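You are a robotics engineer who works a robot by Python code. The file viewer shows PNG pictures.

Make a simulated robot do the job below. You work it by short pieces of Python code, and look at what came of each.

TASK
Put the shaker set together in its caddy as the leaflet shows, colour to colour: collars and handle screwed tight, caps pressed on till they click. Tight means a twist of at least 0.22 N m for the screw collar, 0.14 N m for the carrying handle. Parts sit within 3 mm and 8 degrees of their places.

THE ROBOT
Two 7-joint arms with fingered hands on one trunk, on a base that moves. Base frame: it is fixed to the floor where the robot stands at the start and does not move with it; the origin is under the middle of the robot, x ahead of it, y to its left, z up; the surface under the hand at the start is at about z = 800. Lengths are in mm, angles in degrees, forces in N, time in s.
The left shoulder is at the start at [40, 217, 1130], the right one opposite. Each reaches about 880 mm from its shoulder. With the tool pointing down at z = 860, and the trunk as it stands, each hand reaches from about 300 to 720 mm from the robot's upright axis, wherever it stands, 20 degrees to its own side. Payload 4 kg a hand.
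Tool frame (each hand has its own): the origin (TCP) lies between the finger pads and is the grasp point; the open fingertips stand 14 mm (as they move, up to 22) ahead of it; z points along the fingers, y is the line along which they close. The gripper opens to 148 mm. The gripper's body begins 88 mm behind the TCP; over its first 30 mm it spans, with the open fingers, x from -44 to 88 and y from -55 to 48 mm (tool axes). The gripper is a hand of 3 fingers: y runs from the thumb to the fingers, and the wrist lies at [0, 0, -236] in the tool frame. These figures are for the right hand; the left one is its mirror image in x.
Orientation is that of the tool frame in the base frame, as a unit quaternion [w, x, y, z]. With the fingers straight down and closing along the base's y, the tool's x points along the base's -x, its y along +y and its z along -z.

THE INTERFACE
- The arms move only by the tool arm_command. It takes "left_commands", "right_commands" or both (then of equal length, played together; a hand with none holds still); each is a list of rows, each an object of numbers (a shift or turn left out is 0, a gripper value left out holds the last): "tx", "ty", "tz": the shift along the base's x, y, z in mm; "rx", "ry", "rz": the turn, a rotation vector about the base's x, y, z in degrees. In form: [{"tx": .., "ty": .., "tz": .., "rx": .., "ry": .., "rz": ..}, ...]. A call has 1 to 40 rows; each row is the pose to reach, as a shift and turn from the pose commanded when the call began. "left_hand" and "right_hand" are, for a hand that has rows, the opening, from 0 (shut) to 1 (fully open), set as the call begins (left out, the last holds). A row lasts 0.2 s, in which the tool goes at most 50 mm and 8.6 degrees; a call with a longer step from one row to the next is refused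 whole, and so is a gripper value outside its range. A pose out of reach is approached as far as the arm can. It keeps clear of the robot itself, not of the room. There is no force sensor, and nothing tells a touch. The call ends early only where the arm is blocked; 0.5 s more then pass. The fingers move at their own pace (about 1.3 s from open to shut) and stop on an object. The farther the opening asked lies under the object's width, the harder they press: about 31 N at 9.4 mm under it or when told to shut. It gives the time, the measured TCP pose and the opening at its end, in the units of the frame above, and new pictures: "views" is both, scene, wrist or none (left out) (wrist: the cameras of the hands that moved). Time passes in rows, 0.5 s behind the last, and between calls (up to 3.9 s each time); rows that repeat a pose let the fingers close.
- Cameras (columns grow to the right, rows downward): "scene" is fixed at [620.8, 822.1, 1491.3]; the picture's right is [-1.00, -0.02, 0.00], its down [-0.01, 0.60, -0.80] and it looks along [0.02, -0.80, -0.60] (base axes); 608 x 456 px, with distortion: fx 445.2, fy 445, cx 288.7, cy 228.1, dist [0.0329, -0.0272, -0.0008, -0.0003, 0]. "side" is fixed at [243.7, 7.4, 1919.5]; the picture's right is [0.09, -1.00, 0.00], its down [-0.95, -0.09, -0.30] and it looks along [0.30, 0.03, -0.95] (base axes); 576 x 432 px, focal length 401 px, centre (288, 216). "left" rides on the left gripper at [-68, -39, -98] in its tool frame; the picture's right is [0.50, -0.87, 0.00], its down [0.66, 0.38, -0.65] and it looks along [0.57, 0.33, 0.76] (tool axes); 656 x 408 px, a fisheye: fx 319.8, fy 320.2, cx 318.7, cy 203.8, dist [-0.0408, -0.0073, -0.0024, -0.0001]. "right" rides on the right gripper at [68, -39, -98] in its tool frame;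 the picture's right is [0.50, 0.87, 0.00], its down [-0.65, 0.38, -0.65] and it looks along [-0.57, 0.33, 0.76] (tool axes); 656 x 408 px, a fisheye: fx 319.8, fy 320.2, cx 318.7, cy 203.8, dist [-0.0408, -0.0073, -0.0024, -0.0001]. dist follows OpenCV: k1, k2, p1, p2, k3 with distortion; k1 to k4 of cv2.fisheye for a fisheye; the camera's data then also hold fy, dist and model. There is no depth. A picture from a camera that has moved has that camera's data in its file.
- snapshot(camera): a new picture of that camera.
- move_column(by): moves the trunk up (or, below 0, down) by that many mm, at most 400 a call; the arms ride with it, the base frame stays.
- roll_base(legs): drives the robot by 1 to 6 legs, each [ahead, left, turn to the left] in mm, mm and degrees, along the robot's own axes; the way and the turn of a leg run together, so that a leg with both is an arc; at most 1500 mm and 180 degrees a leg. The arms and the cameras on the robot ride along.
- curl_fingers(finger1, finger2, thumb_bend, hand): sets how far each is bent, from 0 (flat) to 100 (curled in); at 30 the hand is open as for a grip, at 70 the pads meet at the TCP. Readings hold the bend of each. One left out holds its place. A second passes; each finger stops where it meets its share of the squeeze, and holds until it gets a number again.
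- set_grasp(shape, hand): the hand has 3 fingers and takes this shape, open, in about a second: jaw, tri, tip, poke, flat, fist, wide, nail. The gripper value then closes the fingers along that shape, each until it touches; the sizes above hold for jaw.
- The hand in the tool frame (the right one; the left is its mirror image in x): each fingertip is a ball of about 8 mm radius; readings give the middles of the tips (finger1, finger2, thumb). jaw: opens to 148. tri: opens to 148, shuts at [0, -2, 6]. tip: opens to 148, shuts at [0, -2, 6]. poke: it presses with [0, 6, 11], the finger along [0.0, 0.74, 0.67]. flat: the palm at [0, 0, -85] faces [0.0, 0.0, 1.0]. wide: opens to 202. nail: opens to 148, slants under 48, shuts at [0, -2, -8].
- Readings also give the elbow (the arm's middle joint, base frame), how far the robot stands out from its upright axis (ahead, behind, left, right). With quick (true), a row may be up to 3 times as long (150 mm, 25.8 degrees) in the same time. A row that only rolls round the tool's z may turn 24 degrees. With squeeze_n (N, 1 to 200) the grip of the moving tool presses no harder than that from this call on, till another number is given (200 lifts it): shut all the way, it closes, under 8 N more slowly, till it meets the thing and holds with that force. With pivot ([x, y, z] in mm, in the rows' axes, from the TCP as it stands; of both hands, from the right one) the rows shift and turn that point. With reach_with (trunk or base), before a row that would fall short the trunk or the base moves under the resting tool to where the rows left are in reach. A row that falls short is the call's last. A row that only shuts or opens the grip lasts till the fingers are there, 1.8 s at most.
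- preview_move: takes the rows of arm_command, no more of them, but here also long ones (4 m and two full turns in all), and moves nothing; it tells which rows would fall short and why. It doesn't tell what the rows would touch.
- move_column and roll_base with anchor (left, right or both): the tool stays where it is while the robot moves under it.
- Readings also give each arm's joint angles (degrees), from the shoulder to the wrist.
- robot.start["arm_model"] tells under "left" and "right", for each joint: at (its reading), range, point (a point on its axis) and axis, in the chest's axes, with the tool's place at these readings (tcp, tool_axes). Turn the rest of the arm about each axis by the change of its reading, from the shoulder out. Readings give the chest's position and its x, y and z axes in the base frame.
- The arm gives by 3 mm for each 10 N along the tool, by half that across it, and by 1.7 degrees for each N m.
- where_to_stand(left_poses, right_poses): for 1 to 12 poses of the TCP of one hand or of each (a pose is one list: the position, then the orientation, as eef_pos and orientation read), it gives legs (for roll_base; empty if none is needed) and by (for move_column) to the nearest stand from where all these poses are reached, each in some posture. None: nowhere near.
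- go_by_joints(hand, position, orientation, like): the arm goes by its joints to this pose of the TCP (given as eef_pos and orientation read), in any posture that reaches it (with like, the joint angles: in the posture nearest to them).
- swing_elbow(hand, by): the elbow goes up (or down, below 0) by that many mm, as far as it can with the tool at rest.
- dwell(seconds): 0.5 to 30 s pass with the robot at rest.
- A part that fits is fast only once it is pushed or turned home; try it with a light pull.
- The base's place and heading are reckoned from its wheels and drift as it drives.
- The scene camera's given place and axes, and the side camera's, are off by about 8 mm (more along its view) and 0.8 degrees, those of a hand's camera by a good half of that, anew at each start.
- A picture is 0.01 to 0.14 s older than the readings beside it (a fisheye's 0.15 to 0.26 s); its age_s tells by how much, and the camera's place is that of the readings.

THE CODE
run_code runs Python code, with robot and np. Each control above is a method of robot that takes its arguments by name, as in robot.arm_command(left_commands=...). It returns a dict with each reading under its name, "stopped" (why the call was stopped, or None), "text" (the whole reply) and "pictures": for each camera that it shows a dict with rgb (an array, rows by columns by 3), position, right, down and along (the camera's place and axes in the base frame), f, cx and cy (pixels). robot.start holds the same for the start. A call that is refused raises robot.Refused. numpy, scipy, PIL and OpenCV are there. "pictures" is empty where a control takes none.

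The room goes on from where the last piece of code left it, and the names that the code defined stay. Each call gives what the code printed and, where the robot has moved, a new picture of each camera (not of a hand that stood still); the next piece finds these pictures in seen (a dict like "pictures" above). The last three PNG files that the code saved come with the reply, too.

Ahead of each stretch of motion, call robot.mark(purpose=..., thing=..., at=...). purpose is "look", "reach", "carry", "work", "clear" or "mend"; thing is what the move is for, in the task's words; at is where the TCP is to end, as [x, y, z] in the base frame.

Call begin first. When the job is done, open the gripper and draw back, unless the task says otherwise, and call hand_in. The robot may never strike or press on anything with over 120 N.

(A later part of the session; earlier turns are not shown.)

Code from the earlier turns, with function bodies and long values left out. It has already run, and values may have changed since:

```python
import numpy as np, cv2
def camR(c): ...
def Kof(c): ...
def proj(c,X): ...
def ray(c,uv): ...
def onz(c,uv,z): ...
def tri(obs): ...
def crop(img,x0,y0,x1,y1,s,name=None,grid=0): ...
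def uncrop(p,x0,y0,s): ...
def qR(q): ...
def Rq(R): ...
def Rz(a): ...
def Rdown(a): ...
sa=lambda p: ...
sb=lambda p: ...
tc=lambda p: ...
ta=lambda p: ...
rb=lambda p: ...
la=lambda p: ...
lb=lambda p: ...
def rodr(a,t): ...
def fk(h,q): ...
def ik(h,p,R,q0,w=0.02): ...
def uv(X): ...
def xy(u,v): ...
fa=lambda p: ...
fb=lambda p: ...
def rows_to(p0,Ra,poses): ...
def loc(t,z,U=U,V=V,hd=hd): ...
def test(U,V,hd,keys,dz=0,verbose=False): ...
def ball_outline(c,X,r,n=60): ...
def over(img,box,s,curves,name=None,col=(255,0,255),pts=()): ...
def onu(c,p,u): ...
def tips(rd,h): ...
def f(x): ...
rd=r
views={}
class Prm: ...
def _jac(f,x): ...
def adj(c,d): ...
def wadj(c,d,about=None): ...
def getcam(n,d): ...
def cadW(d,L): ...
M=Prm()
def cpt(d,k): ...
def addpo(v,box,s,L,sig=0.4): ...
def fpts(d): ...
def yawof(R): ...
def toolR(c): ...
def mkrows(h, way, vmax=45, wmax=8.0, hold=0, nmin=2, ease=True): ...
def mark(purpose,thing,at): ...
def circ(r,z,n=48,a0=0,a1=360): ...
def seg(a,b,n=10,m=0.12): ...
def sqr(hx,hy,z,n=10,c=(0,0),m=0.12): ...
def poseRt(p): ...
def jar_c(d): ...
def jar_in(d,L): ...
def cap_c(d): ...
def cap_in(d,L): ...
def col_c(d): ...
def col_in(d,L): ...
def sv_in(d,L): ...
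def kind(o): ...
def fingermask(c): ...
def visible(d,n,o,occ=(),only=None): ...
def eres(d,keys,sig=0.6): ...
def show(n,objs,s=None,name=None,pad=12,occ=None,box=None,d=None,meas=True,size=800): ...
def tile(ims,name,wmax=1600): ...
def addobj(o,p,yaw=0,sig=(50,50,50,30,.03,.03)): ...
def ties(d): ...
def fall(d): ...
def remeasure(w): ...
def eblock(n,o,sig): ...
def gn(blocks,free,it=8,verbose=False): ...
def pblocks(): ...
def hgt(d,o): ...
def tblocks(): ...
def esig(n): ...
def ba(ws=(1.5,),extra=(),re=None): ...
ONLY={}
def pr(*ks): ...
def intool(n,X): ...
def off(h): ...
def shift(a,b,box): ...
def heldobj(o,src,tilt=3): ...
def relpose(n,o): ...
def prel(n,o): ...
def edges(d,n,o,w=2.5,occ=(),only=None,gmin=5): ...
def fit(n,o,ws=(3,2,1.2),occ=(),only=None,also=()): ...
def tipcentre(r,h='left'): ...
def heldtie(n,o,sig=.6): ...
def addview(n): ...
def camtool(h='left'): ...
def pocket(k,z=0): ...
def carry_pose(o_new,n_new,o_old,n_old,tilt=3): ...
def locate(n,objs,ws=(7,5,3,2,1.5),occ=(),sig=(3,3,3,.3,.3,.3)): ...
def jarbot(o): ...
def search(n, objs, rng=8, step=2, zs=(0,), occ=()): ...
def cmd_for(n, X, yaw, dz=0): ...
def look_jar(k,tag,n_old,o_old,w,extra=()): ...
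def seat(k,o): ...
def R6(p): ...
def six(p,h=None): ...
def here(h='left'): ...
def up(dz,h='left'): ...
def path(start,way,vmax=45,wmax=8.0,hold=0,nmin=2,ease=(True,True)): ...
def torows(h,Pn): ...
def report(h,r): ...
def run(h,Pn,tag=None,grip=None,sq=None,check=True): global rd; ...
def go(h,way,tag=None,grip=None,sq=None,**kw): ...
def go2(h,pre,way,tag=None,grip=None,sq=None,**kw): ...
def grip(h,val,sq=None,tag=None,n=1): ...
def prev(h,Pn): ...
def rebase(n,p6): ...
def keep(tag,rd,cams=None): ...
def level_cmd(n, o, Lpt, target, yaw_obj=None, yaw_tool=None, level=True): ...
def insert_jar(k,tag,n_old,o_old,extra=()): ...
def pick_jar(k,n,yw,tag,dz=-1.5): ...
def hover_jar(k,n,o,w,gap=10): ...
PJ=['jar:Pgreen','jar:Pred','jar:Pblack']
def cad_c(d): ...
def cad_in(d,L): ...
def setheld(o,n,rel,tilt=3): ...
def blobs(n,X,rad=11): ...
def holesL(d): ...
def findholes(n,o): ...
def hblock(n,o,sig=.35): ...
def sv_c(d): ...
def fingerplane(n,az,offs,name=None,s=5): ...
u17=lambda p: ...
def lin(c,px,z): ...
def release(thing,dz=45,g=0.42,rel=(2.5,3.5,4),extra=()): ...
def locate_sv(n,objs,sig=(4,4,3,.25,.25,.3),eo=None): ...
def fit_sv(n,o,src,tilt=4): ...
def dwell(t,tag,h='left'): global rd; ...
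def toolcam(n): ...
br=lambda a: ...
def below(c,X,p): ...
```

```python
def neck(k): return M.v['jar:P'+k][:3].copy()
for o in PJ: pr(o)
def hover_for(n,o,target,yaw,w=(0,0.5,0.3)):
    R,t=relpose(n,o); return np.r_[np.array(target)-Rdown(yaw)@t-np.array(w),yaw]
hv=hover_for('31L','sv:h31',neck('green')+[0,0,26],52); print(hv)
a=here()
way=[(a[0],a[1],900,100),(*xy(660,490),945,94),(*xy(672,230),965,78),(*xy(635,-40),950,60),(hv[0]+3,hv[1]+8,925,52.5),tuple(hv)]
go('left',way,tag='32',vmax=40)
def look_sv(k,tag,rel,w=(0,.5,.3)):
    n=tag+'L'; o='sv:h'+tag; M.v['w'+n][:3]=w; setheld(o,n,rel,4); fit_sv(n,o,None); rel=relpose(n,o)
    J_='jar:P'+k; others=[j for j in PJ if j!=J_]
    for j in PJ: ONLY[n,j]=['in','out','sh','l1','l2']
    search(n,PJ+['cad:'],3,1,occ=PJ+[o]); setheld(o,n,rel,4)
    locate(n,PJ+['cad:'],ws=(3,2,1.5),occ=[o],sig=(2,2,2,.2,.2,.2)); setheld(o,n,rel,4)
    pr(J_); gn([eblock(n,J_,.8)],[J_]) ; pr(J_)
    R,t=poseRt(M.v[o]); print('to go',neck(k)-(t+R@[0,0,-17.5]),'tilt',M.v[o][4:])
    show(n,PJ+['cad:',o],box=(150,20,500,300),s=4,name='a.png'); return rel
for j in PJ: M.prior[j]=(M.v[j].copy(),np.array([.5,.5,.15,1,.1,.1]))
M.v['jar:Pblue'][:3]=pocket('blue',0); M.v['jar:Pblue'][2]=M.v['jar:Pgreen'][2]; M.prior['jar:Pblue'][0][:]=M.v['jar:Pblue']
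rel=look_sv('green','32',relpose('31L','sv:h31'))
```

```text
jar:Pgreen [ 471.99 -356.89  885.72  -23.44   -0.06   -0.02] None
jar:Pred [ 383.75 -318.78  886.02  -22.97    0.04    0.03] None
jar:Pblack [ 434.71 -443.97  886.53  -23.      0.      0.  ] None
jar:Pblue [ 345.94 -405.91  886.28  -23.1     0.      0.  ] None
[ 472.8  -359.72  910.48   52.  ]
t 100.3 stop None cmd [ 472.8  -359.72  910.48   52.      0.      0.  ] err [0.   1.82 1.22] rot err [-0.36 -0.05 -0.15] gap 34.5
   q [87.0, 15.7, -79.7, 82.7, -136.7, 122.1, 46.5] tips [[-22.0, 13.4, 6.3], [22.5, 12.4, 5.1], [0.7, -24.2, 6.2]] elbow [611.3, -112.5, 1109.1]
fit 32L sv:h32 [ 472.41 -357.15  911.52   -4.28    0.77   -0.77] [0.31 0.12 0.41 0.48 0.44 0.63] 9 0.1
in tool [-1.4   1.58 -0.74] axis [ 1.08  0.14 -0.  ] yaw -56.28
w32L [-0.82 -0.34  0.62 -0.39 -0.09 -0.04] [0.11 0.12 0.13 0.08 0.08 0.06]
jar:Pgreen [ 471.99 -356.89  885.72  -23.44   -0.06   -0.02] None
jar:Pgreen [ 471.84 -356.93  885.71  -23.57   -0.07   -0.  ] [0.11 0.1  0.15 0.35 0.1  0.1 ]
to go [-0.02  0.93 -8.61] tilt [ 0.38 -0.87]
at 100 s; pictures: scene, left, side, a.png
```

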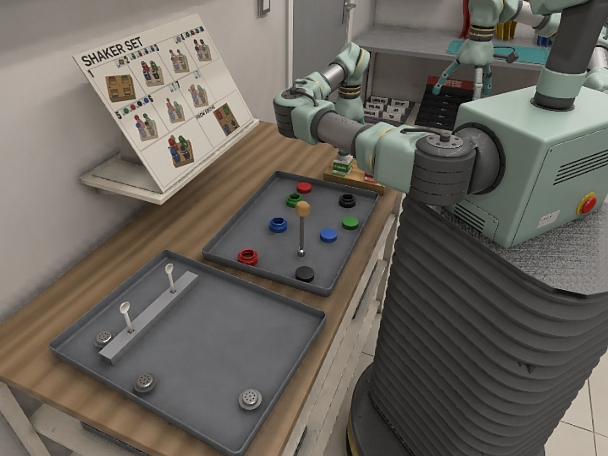

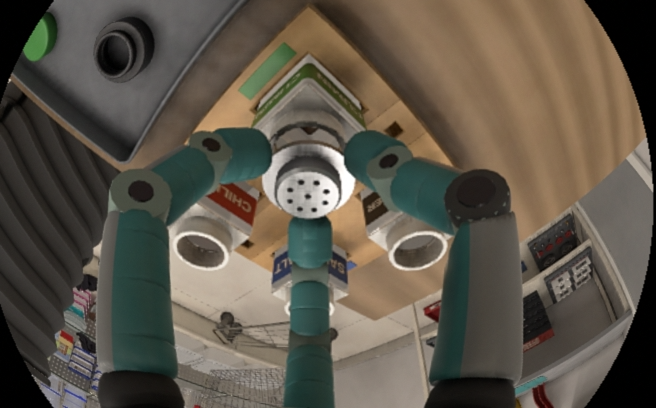

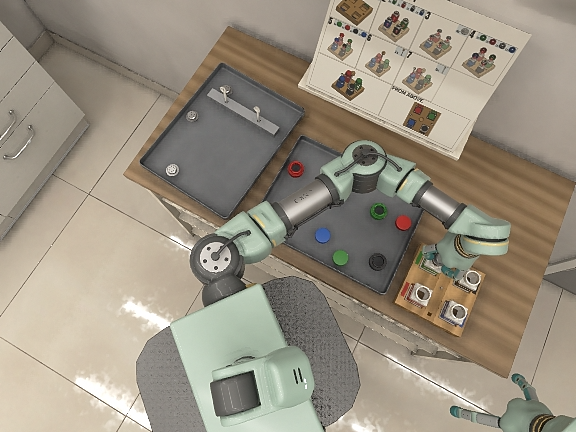

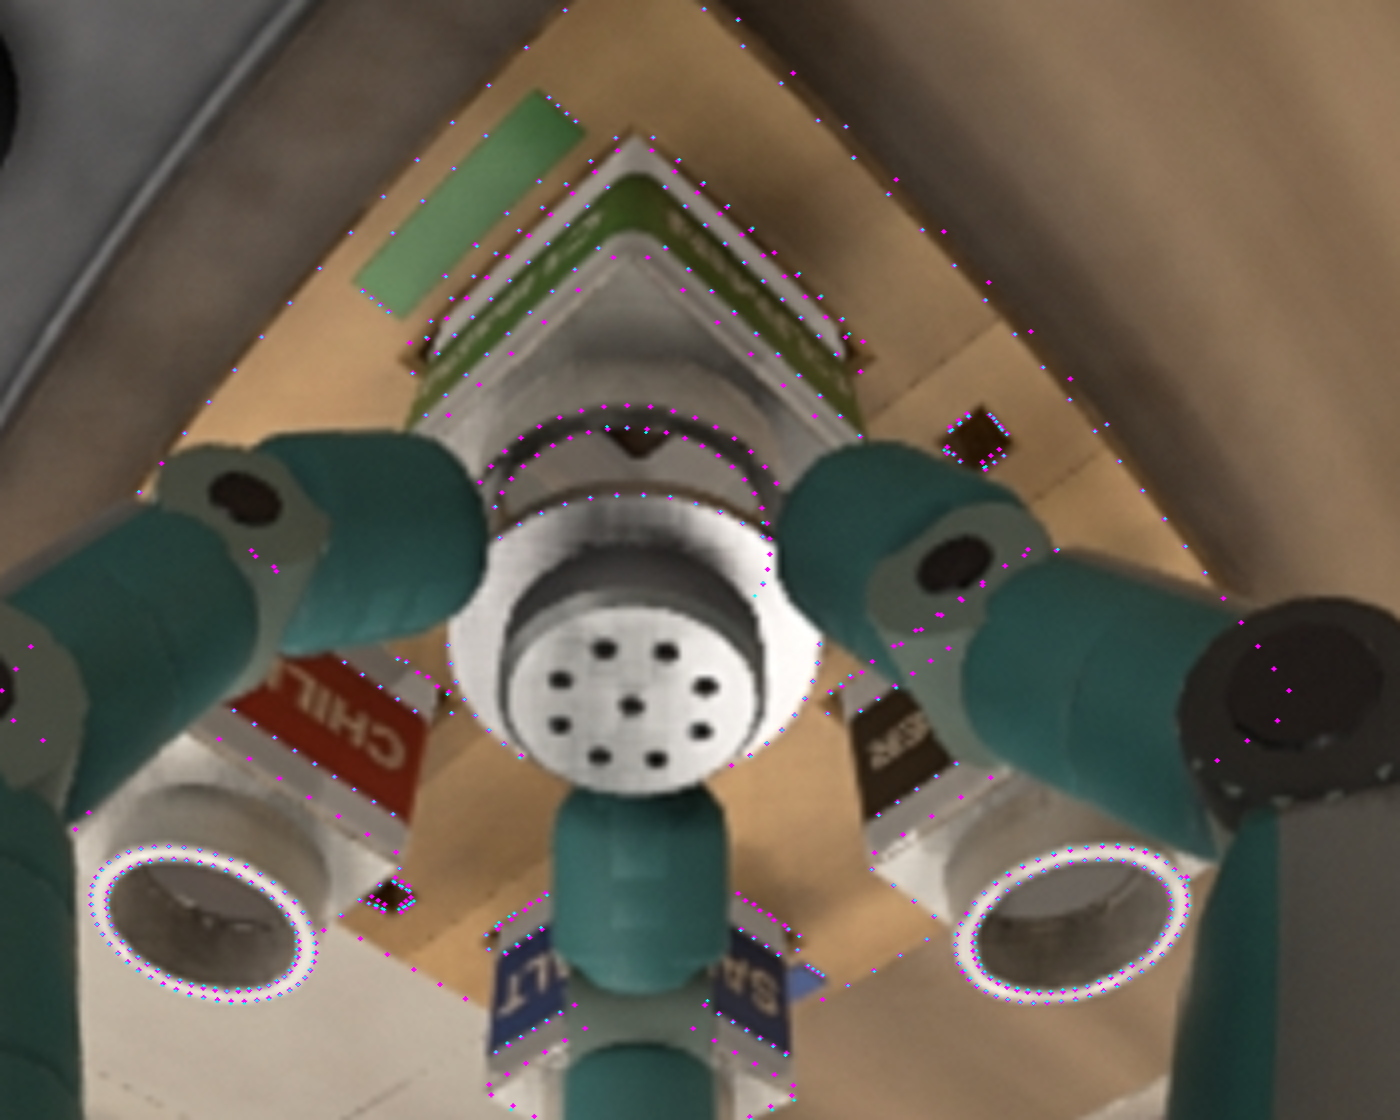

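```python
def seat_sv(k,n_old,o_old,tag,extra=1.0):
    p2=level_cmd(n_old,o_old,[0,0,-10.15],neck(k),level=False); p1=p2.copy(); p1[2]+=11.5; p2[2]-=extra; print(p1,p2)
    rel=relpose(n_old,o_old)
    go2('left',[p1],[p2],tag=tag,vmax=5,hold=1)
    n=tag+'L'; o='sv:h'+tag; M.v['w'+n]=M.v['w'+n_old].copy(); setheld(o,n,rel,4); fit_sv(n,o,None); rel=relpose(n,o)
    for j in PJ: ONLY[n,j]=['in','out','sh','l1','l2']
    ONLY[n,'jar:P'+k]=['sh','l1','l2']
    locate(n,PJ+['cad:'],ws=(3,2,1.5),occ=[o],sig=(2,2,2,.2,.2,.2)); setheld(o,n,rel,4)
    R,t=poseRt(M.v[o]); print('seated',(t+R@[0,0,-10.15])-neck(k),'tilt',M.v[o][4:])
    show(n,PJ+['cad:',o],box=(200,50,430,260),s=4,name='a.png',meas=False)
seat_sv('green','32L','sv:h32','33')
```

```text
[ 472.89 -358.74  906.02   52.      0.      0.  ] [ 472.89 -358.74  893.52   52.      0.      0.  ]
t 101.7 stop None cmd [ 472.89 -358.74  893.52   52.      0.      0.  ] err [-0.09  1.44  2.18] rot err [-0.31  0.11 -0.05] gap 34.5
   q [85.3, 15.9, -80.0, 83.1, -137.3, 120.8, 47.4] tips [[-22.2, 12.4, 4.9], [22.6, 11.3, 4.9], [0.7, -24.2, 6.2]] elbow [610.4, -114.4, 1097.0]
fit 33L sv:h33 [ 471.78 -357.15  895.82   -3.51   -0.32    0.34] [0.3  0.11 0.39 0.45 0.43 0.61] 9 0.09
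in tool [-1.33  1.4  -1.7 ] axis [-0.22 -0.38 -0.  ] yaw -55.48
w33L [-0.54  0.44  1.97 -0.28 -0.12 -0.01] [0.1  0.11 0.13 0.07 0.08 0.06]
seated [0.16 0.53 1.31] tilt [-0.21  0.32]
at 102 s; pictures: scene, left, side, a.png
```

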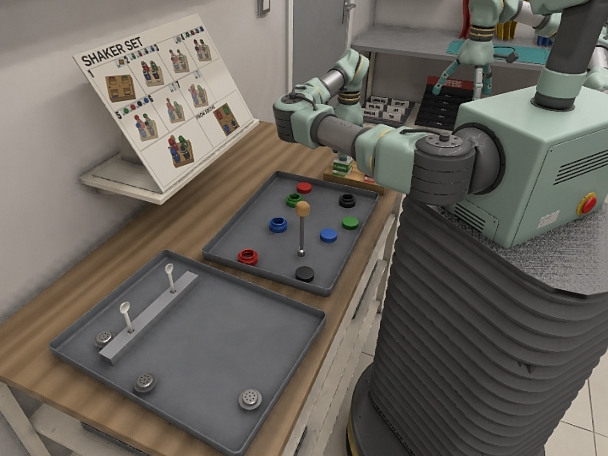

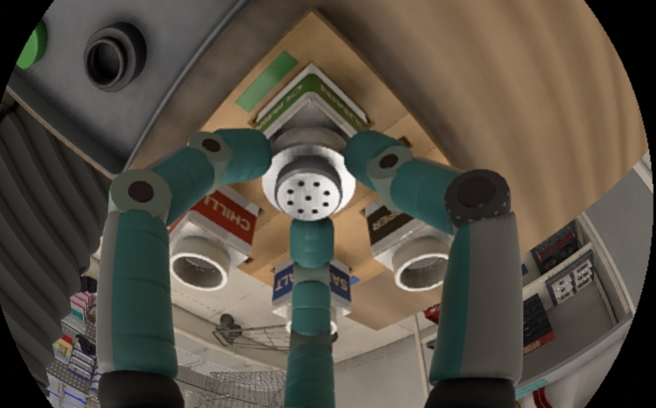

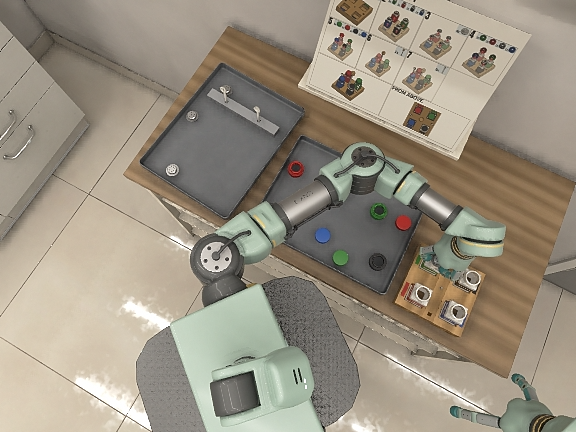

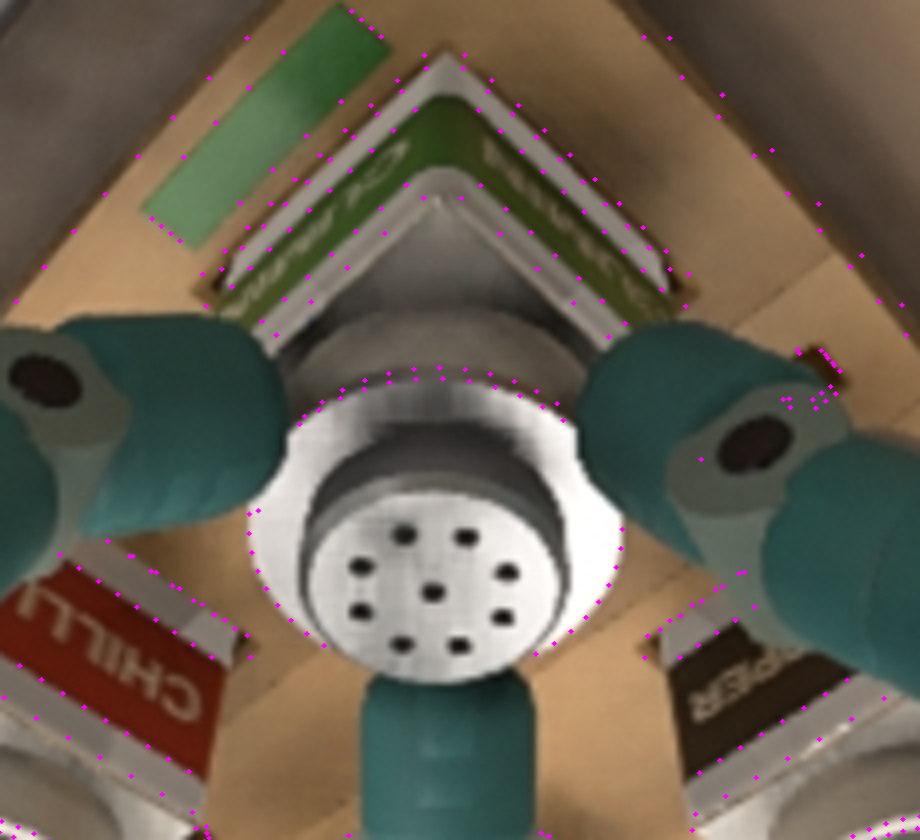

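```python
def release_sv(k,tag,n_old,o_old):
    mark('clear','sieve',up(32)); go2('left',[up(.3),up(.8),up(2)],[up(32)],grip=0.33,vmax=20,tag=tag)
    n=tag+'L'; M.v['w'+n]=M.v['w'+n_old]-[0,0,2.5,0,0,0]; o='sv:P'+k; M.add(o,M.v[o_old],[5,5,5,30,5,5])
    for j in PJ: ONLY[n,j]=['in','out','sh','l1','l2']
    ONLY[n,'jar:P'+k]=['sh','l1','l2']
    for j in PJ:
        if 'sv:P'+j[5:] in M.v: ONLY[n,j]=['sh','l1','l2']
    locate(n,PJ+['cad:'],ws=(3,2,1.5),occ=[o],sig=(2,2,2,.2,.2,.2)); fit_sv(n,o,None)
    R,t=poseRt(M.v[o]); print('seated',(t+R@[0,0,-10.15])-neck(k),'tilt',M.v[o][4:])
    crop(views[n]['rgb'],240,40,390,200,5,'a.png')
release_sv('green','34','33L','sv:h33')
c17=getcam('17L',M.v); A=onz(c17,[uncrop(p,130,0,4) for p in[(72,95),(120,265),(185,465),(290,730),(470,1100)]],821.5)[:,:2]
dv=np.linalg.svd(A-A.mean(0))[2][0]; nr=np.array([-dv[1],dv[0]]); print(np.degrees(np.arctan2(dv[1],dv[0])),(A-M.v['sv:1'][:2])@nr)
Sc=getcam('0S',M.v); A=onz(Sc,[sa(p) for p in[(100,497),(400,668),(700,850)]],821.5)[:,:2]
dv=np.linalg.svd(A-A.mean(0))[2][0]; nr=np.array([-dv[1],dv[0]]); print(np.degrees(np.arctan2(dv[1],dv[0])),(A-M.v['sv:2'][:2])@nr)
```

```text
t 104.3 stop None cmd [ 472.89 -358.74  925.52   52.      0.      0.  ] err [1.21 0.04 1.18] rot err [-0.26  0.   -0.05] gap 49.3
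   q [88.8, 15.7, -79.9, 82.4, -135.4, 123.0, 46.1] tips [[-26.8, 16.0, 5.0], [28.1, 16.1, 6.1], [0.0, -31.8, 5.6]] elbow [612.2, -116.1, 1122.7]
w34L [-0.54  0.45 -0.96 -0.2  -0.17 -0.04] [0.13 0.17 0.15 0.09 0.09 0.06]
fit 34L sv:Pgreen [ 472.35 -356.1   897.11   -3.42   -0.36    0.34] [0.26 0.1  0.45 0.52 0.47 0.52] 9 0.09
in tool [-1.74  1.47 27.44] axis [-0.45 -0.3  -0.  ] yaw -55.38
seated [0.45 0.77 1.25] tilt [-0.36  0.34]
-118.10724483106881 [-39.98 -40.36 -41.16 -41.39 -40.04]
151.806076737328 [-31.22 -29.62 -31.3 ]
at 104 s; pictures: scene, left, side, a.png
```

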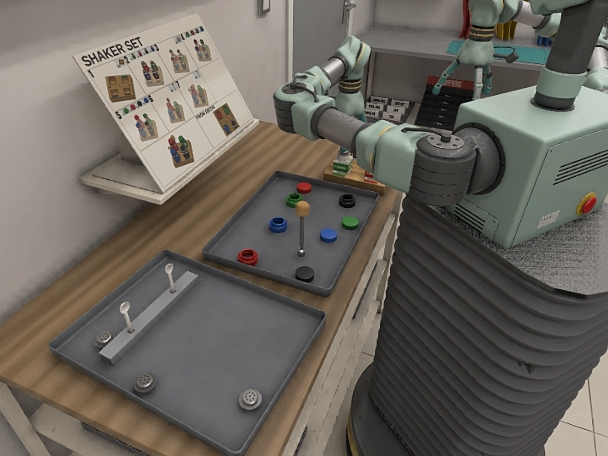

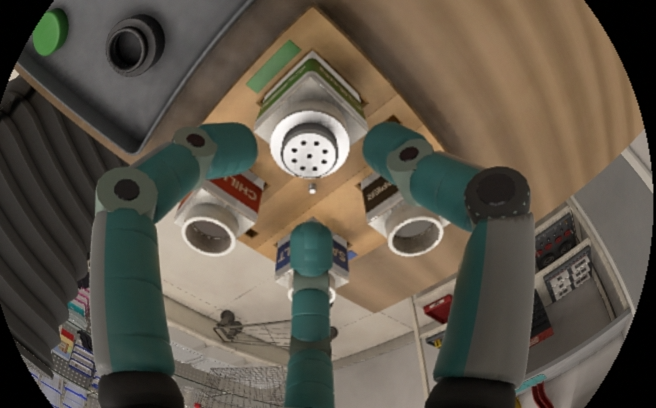

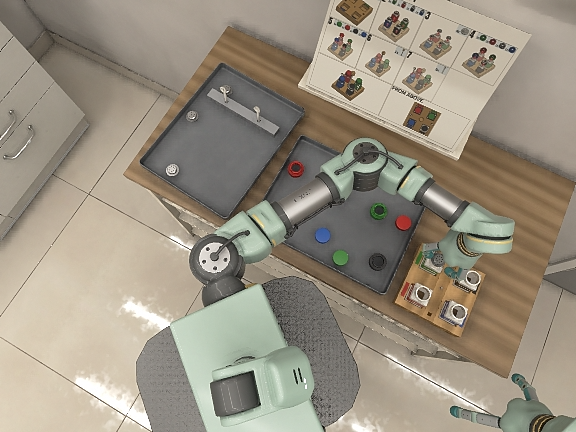

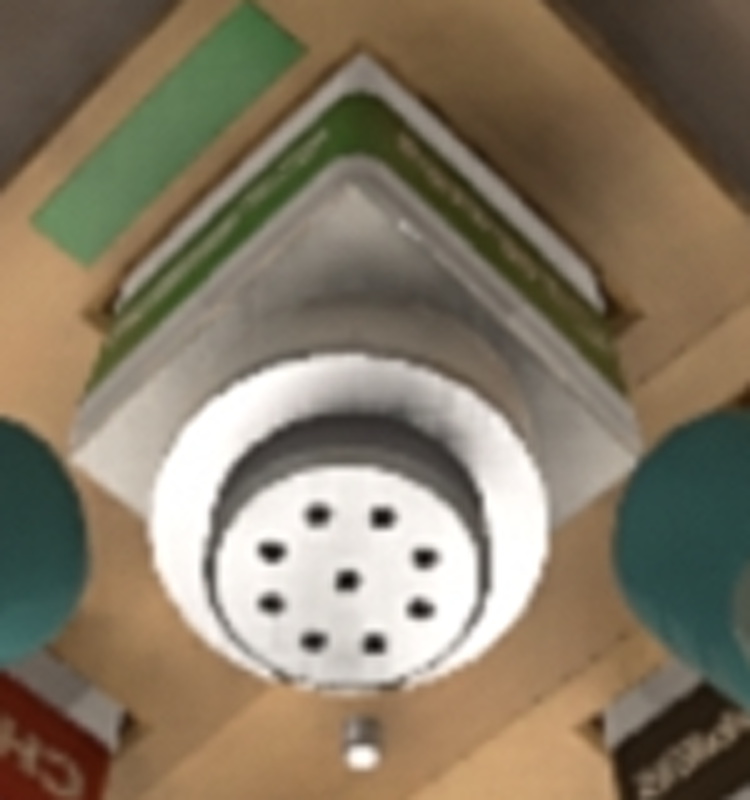

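```python
g=M.v['sv:1']; yw=62; t=np.r_[g[:2]-[0.7,0],858]
way=[(*xy(640,-20),950,54),(*xy(672,230),965,57),(*xy(600,520),935,60),(t[0]+4,t[1]-3,890,yw),(*t,yw)]
Pn=path(here(),way); print(prev('left',np.vstack([Pn,path(Pn[-1],[(t[0],t[1],816,yw)])])))
mark('reach','sieve',[g[0],g[1],818])
run('left',Pn,'35')
M.v['w35L'][:3]=[0.7,0,-.5]; locate_sv('35L',['sv:1'],sig=(1.5,1.5,1.5,.12,.12,.15)); prel('35L','sv:1')
show('35L',['sv:1'],box=(130,30,450,290),s=3,name='a.png');
```

```text
every row is in reach
t 110.0 stop None cmd [684.77 391.46 858.    62.     0.     0.  ] err [-0.07  1.64 -0.7 ] rot err [-0.12  0.2  -0.15] gap 49.4
   q [96.0, 145.4, -95.2, 118.3, -130.8, 110.6, -30.6] tips [[-26.8, 16.0, 5.0], [28.1, 16.1, 6.1], [0.0, -31.8, 5.6]] elbow [437.0, 524.3, 1090.7]
w35L [ 0.03 -0.03 -1.66  0.01 -0.02  0.  ] [0.23 0.16 0.43 0.12 0.12 0.14]
[np.float64(0.12)]
in tool [-0.33 -0.57 37.59] axis [-0.03 -0.01 -0.  ] yaw -51.28
at 110 s; pictures: scene, left, side, a.png
```

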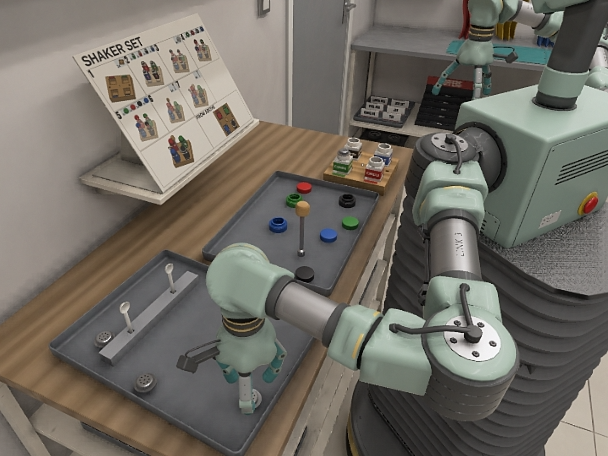

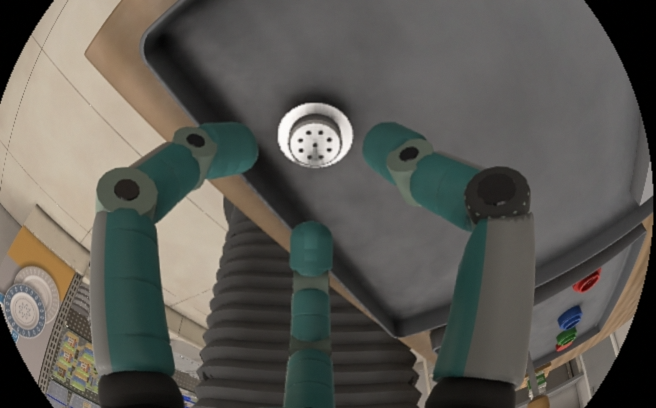

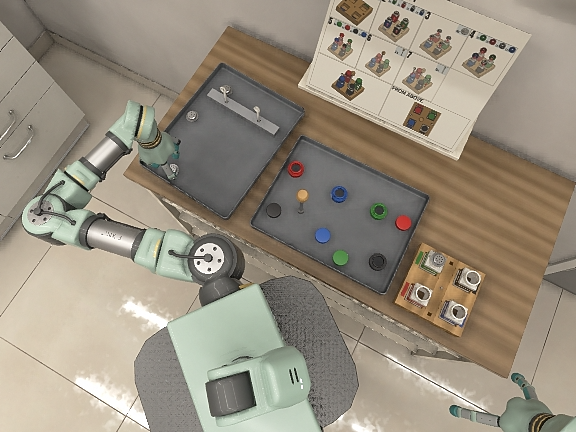

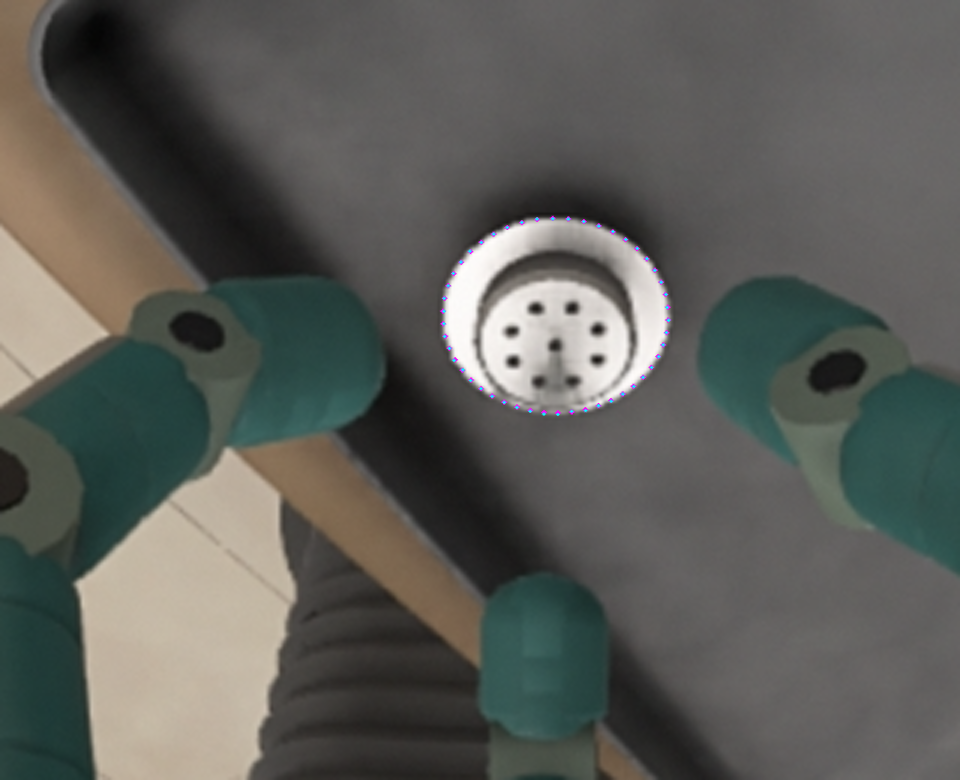

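```python
def down_sv(o,n,yw,tag,z=817.2,shift_=(0,0)):
    g=M.v[o]; t=np.r_[g[:2]-M.v['w'+n][:2]+shift_,z]
    go('left',[(t[0],t[1],840,yw),(t[0],t[1],z+4,yw),(*t,yw)],vmax=14,tag=tag,hold=1)
    M.v['w'+tag+'L']=M.v['w'+n]+[0,0,2,0,0,0]; locate_sv(tag+'L',[o],sig=(1.5,1.5,3,.12,.12,.15)); prel(tag+'L',o)
def close_sv(o,n,tag,dz=0,dxy=(0,0)):
    a=up(dz); a[:2]+=dxy
    run('left',[a]*5,tag,grip=0,sq=3)
    M.v['w'+tag+'L']=M.v['w'+n].copy(); fit_sv(tag+'L','sv:h'+tag,o); print(tipcentre(rd))
    show(tag+'L',['sv:h'+tag],box=(210,90,420,290),s=4,name='a.png')
down_sv('sv:1','35L',62,'36')
```

```text
t 111.4 stop None cmd [685.44 391.49 817.2   62.     0.     0.  ] err [0.66 1.71 1.9 ] rot err [-0.12  0.2  -0.15] gap 49.4
   q [99.7, 145.6, -101.5, 117.1, -133.7, 107.2, -29.4] tips [[-26.8, 16.0, 5.0], [28.1, 16.1, 6.1], [0.0, -31.8, 5.6]] elbow [436.8, 520.3, 1068.7]
w36L [-0.32 -0.84  1.06  0.02  0.01  0.02] [0.2  0.12 0.29 0.12 0.12 0.14]
[np.float64(0.1)]
in tool [-0.87  0.07 -0.49] axis [-0.01  0.02 -0.  ] yaw -51.3
at 111 s; pictures: scene, left, side
```

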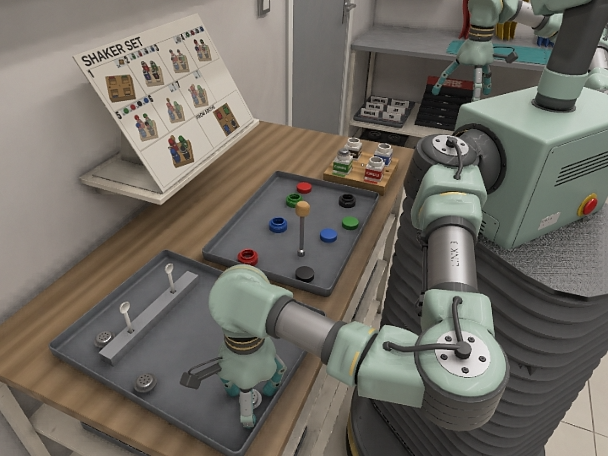

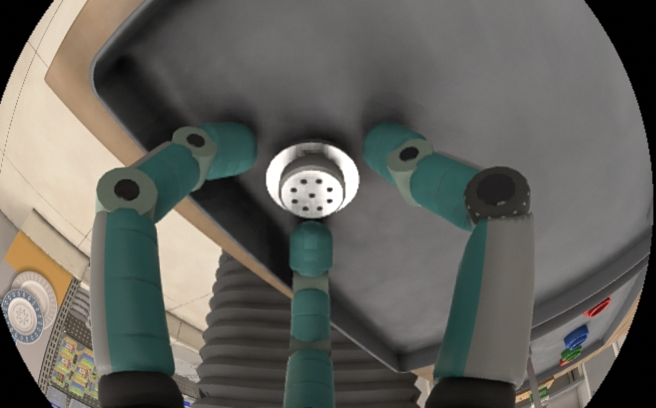

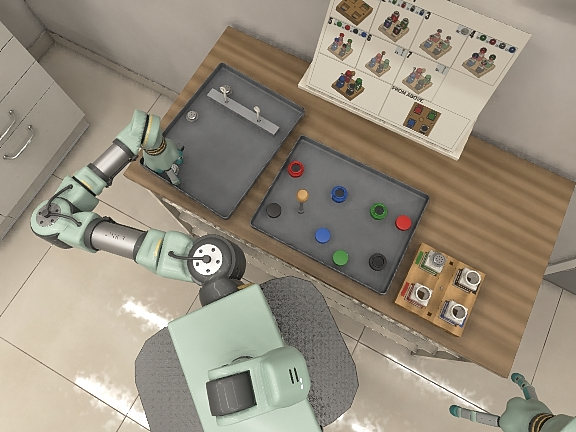

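```python
close_sv('sv:1','36L','37',dz=-0.1)
def lift_sv(n_old,tag):
    run('left',[up(3),up(8),up(14)],tag); n=tag+'L'
    M.v['w'+n]=M.v['w'+n_old]-[0,0,1.7,0,0,0]; setheld('sv:h'+tag,n,relpose(n_old,'sv:h'+n_old[:-1]),4)
    print(shift(views[n_old]['rgb'],views[n]['rgb'],(285,178,334,215)))
    fit_sv(n,'sv:h'+tag,None); print(tipcentre(rd))
c,r_,_=tipcentre(rd); assert r_>24.6
mark('carry','sieve',[*neck('red')[:2],896])
lift_sv('37L','38')
```

```text
t 112.8 stop None cmd [685.44 391.49 817.1   62.     0.     0.  ] err [0.56 1.81 1.7 ] rot err [-0.18  0.29 -0.25] gap 36.0
   q [99.8, 145.6, -101.6, 117.1, -133.8, 107.2, -29.5] tips [[-22.9, 13.8, 5.4], [21.8, 12.3, 5.2], [0.4, -24.4, 4.9]] elbow [436.8, 520.3, 1068.7]
fit 37L sv:h37 [684.04 393.38 819.53   9.    -0.61   0.14] [0.29 0.16 0.41 0.48 0.45 0.58] 9 0.11
in tool [-1.9   2.23 -1.37] axis [-0.62  0.19 -0.  ] yaw -53.02
(array([-0.96,  0.98]), np.float64(25.415526545814497), np.float64(5.166666666666667))
t 114.1 stop None cmd [685.44 391.49 831.1   62.     0.     0.  ] err [0.56 0.31 1.6 ] rot err [-0.12  0.2  -0.15] gap 35.8
   q [98.1, 145.3, -99.2, 117.7, -132.4, 108.2, -29.4] tips [[-22.9, 13.8, 5.4], [21.9, 13.3, 6.3], [-0.2, -24.4, 6.3]] elbow [438.4, 521.7, 1079.7]
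(array([0.15, 0.05], dtype=float32), 0.9743854391728053)
fit 38L sv:h38 [684.03 393.21 831.73   8.95   0.16  -0.02] [0.29 0.17 0.41 0.49 0.46 0.59] 9 0.12
in tool [-1.74  2.17 -1.27] axis [ 0.14 -0.04 -0.  ] yaw -53.07
(array([-0.64,  1.18]), np.float64(25.58809951889968), np.float64(6.0))
at 114 s; pictures: scene, left, side, a.png
```

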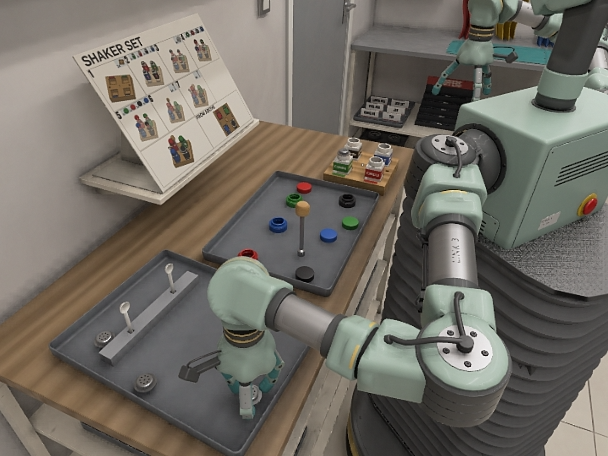

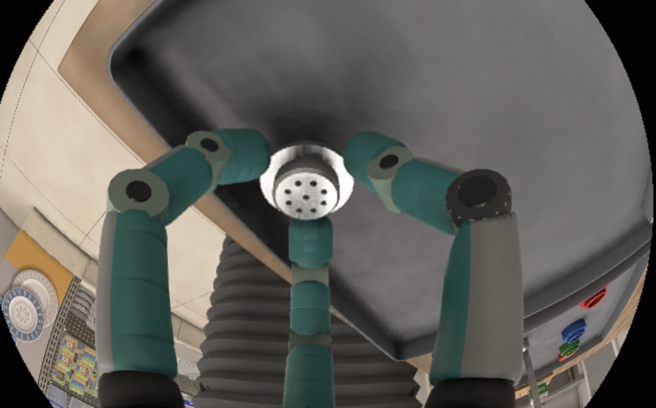

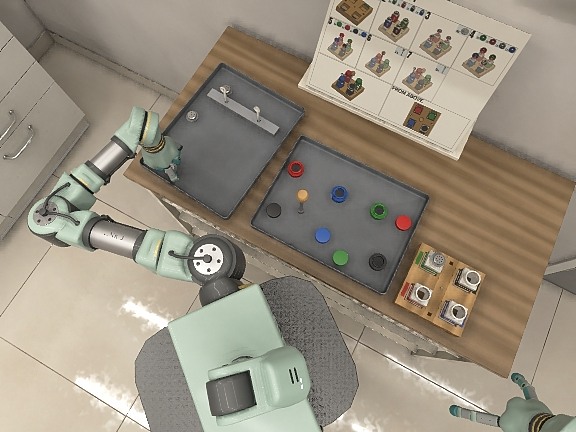

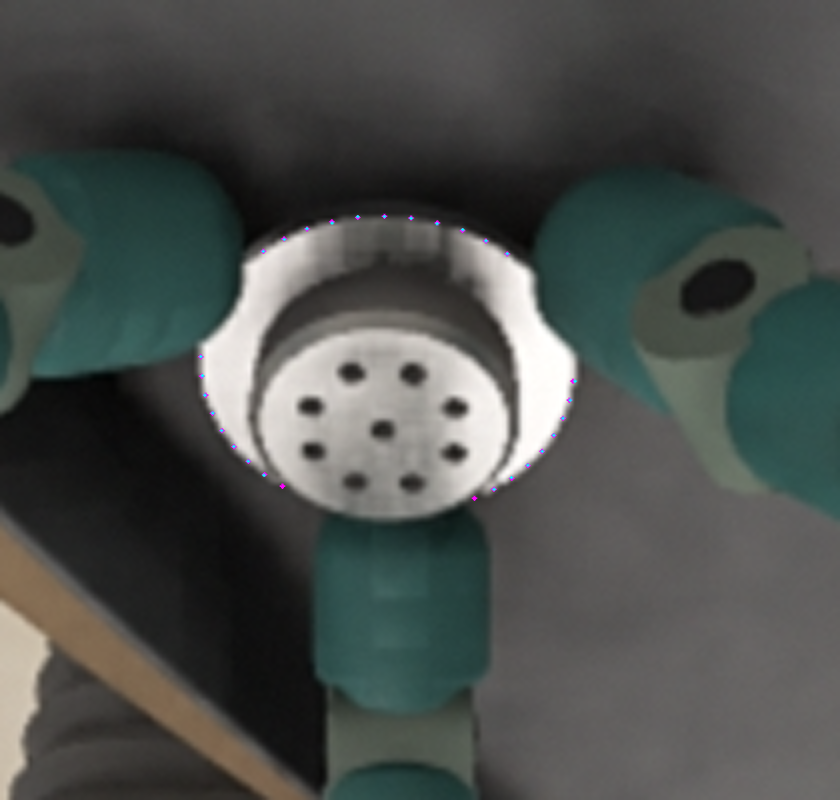

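```python
hv=hover_for('38L','sv:h38',neck('red')+[0.3,0.3,26],52,w=(0,0.3,0.5)); print(hv)
a=here()
way=[(a[0]+3,a[1]-2,870,62),(*xy(600,510),935,60),(*xy(672,230),965,57),(*xy(590,-10),955,54),(hv[0]+6,hv[1]+10,930,52),tuple(hv)]
go('left',way,tag='39',vmax=40)
def look_sv(k,tag,rel,w=(0,.5,.3)):
    n=tag+'L'; o='sv:h'+tag; M.v['w'+n][:3]=w; setheld(o,n,rel,4); fit_sv(n,o,None); rel=relpose(n,o)
    J_='jar:P'+k
    for j in PJ: ONLY[n,j]=['sh','l1','l2'] if ('sv:P'+j[5:] in M.v or j==J_) else ['in','out','sh','l1','l2']
    oc=[o]+[q for q in M.v if q.startswith('sv:P')]
    search(n,PJ+['cad:'],3,1,occ=PJ+oc); setheld(o,n,rel,4)
    locate(n,PJ+['cad:'],ws=(3,2,1.5),occ=oc,sig=(2,2,2,.2,.2,.2)); setheld(o,n,rel,4)
    pr(J_); gn([eblock(n,J_,.8)],[J_]) ; pr(J_)
    R,t=poseRt(M.v[o]); print('to go',neck(k)-(t+R@[0,0,-17.5]),'tilt',M.v[o][4:])
    show(n,PJ+['cad:',o],box=(150,20,500,300),s=4,name='a.png'); return rel
rel=look_sv('red','39',relpose('38L','sv:h38'))
```

```text
[ 384.68 -321.49  910.25   52.  ]
t 120.7 stop None cmd [ 384.68 -321.49  910.25   52.      0.      0.  ] err [0.32 1.99 1.15] rot err [ 0.    0.   -0.05] gap 35.3
   q [84.7, 11.2, -79.0, 96.3, -138.3, 125.0, 62.7] tips [[-21.8, 14.1, 4.9], [21.9, 13.3, 6.3], [0.0, -22.7, 6.2]] elbow [588.7, -129.3, 1103.3]
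fit 39L sv:h39 [ 383.85 -318.17  911.67   -0.81   -0.22   -0.79] [0.32 0.12 0.42 0.48 0.48 0.65] 9 0.1
in tool [-1.71  2.39 -1.12] axis [ 0.3   0.76 -0.  ] yaw -52.81
w39L [-0.38  0.57  0.47  0.01 -0.1   0.04] [0.13 0.13 0.18 0.11 0.08 0.05]
jar:Pred [ 383.75 -318.78  886.02  -22.97    0.04    0.03] None
jar:Pred [ 383.6  -318.86  886.02  -22.77    0.03    0.06] [0.12 0.11 0.15 0.36 0.1  0.1 ]
to go [-0.13 -0.7  -8.33] tilt [-0.21 -0.88]
at 121 s; pictures: scene, left, side, a.png
```

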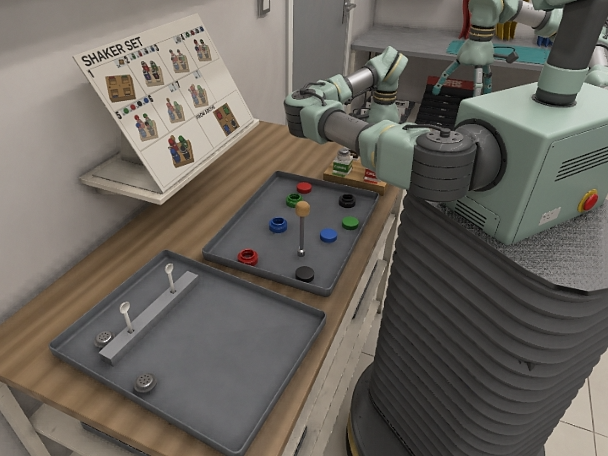

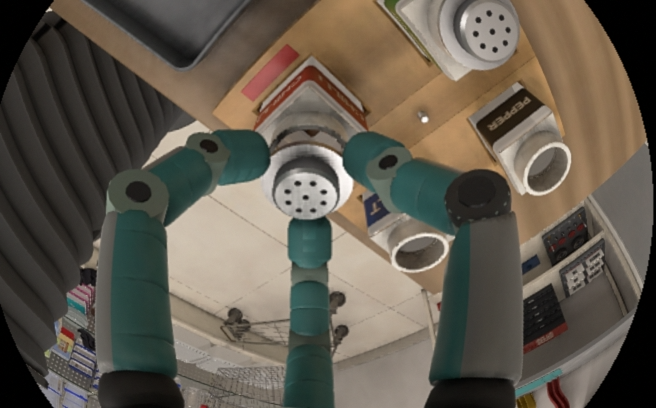

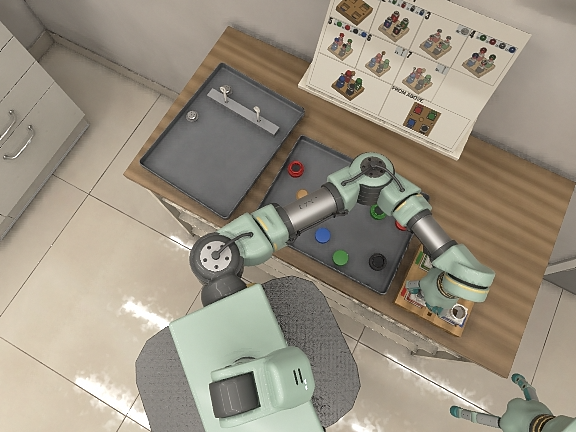

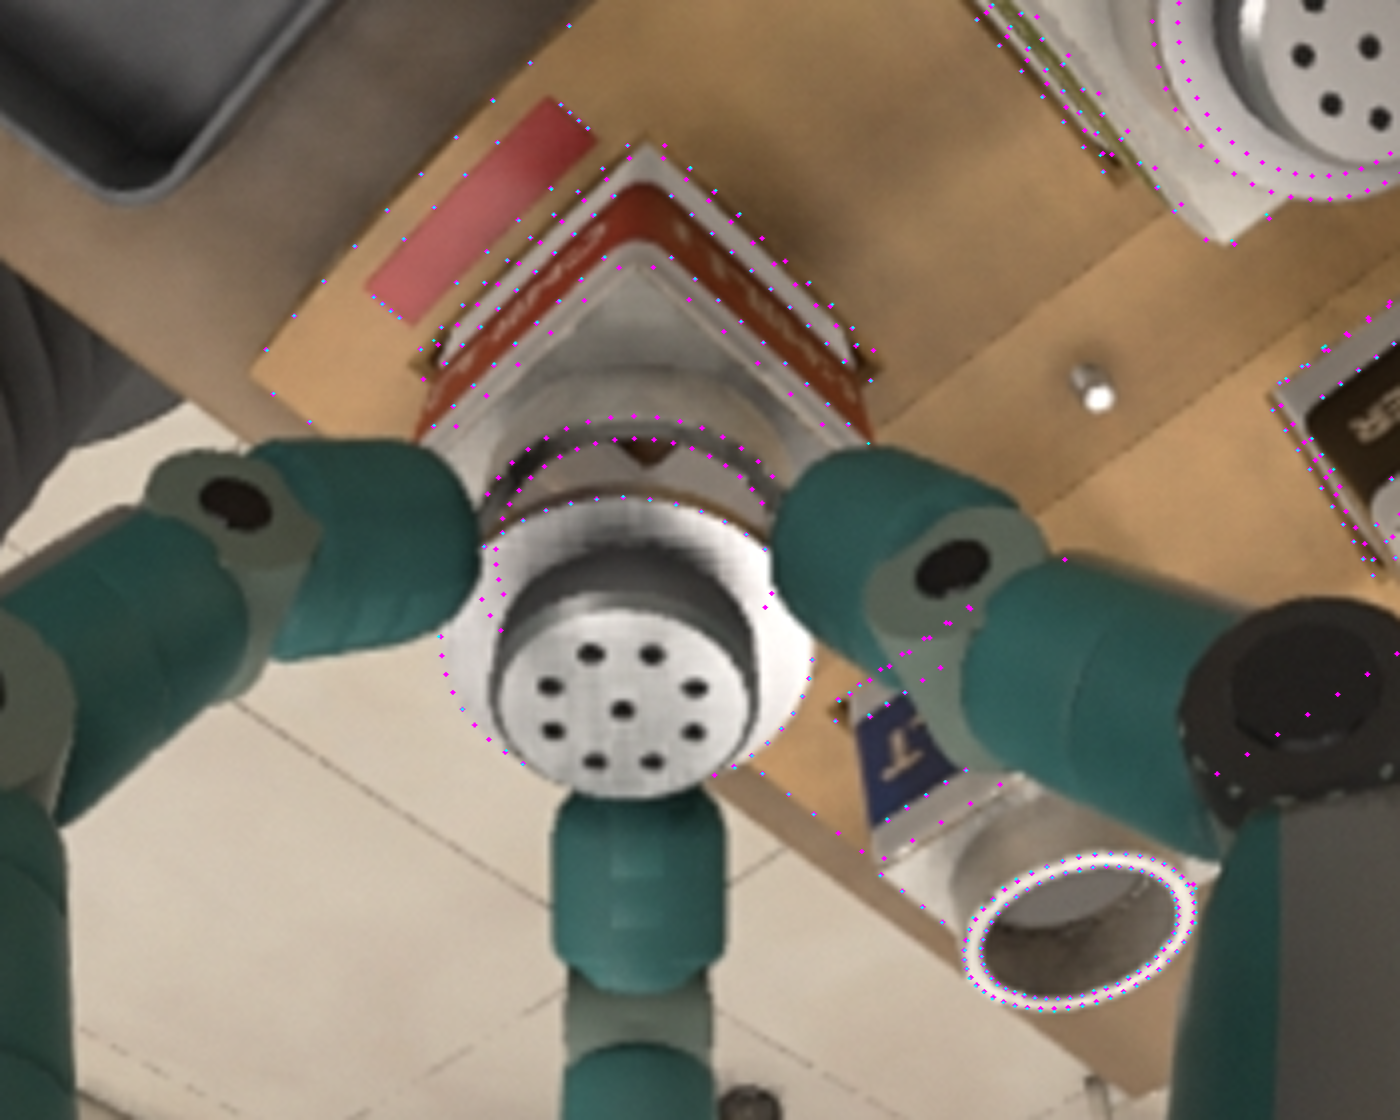

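```python
def seat_sv(k,n_old,o_old,tag,extra=0.6):
    p2=level_cmd(n_old,o_old,[0,0,-10.15],neck(k)+[.3,.3,0],level=False); p1=p2.copy(); p1[2]+=11.5; p2[2]-=extra; print(p1,p2)
    rel=relpose(n_old,o_old)
    go2('left',[p1],[p2],tag=tag,vmax=5,hold=1)
    n=tag+'L'; o='sv:h'+tag; M.v['w'+n]=M.v['w'+n_old].copy(); setheld(o,n,rel,4); fit_sv(n,o,None); rel=relpose(n,o)
    for j in PJ: ONLY[n,j]=['sh','l1','l2'] if ('sv:P'+j[5:] in M.v or j=='jar:P'+k) else ['in','out','sh','l1','l2']
    locate(n,PJ+['cad:'],ws=(3,2,1.5),occ=[o]+[q for q in M.v if q.startswith('sv:P')],sig=(2,2,2,.2,.2,.2)); setheld(o,n,rel,4)
    R,t=poseRt(M.v[o]); e=(t+R@[0,0,-10.15])-neck(k); print('seated',e,'tilt',M.v[o][4:])
    crop(views[n]['rgb'],200,50,430,260,4,'a.png'); return e
e=seat_sv('red','39L','sv:h39','40')
```

```text
[ 384.97 -321.91  906.07   52.      0.      0.  ] [ 384.97 -321.91  893.97   52.      0.      0.  ]
t 122.3 stop None cmd [ 384.97 -321.91  893.97   52.      0.      0.  ] err [0.43 0.41 2.73] rot err [ 0.    0.   -0.05] gap 35.3
   q [83.1, 11.2, -79.7, 95.8, -139.1, 123.5, 63.0] tips [[-21.8, 14.1, 4.9], [21.9, 13.3, 6.3], [-0.6, -22.7, 5.0]] elbow [589.4, -130.6, 1091.1]
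fit 40L sv:h40 [ 383.86 -318.71  896.32   -0.75   -0.19   -0.03] [0.3  0.11 0.4  0.46 0.45 0.61] 9 0.11
in tool [-1.63  2.19 -1.88] axis [-0.2   0.08 -0.  ] yaw -52.79
w40L [-0.53  0.45  1.27  0.03 -0.15  0.08] [0.1  0.1  0.16 0.1  0.08 0.05]
seated [ 0.12 -0.01  0.96] tilt [-0.17 -0.09]
at 122 s; pictures: scene, left, side, a.png
```

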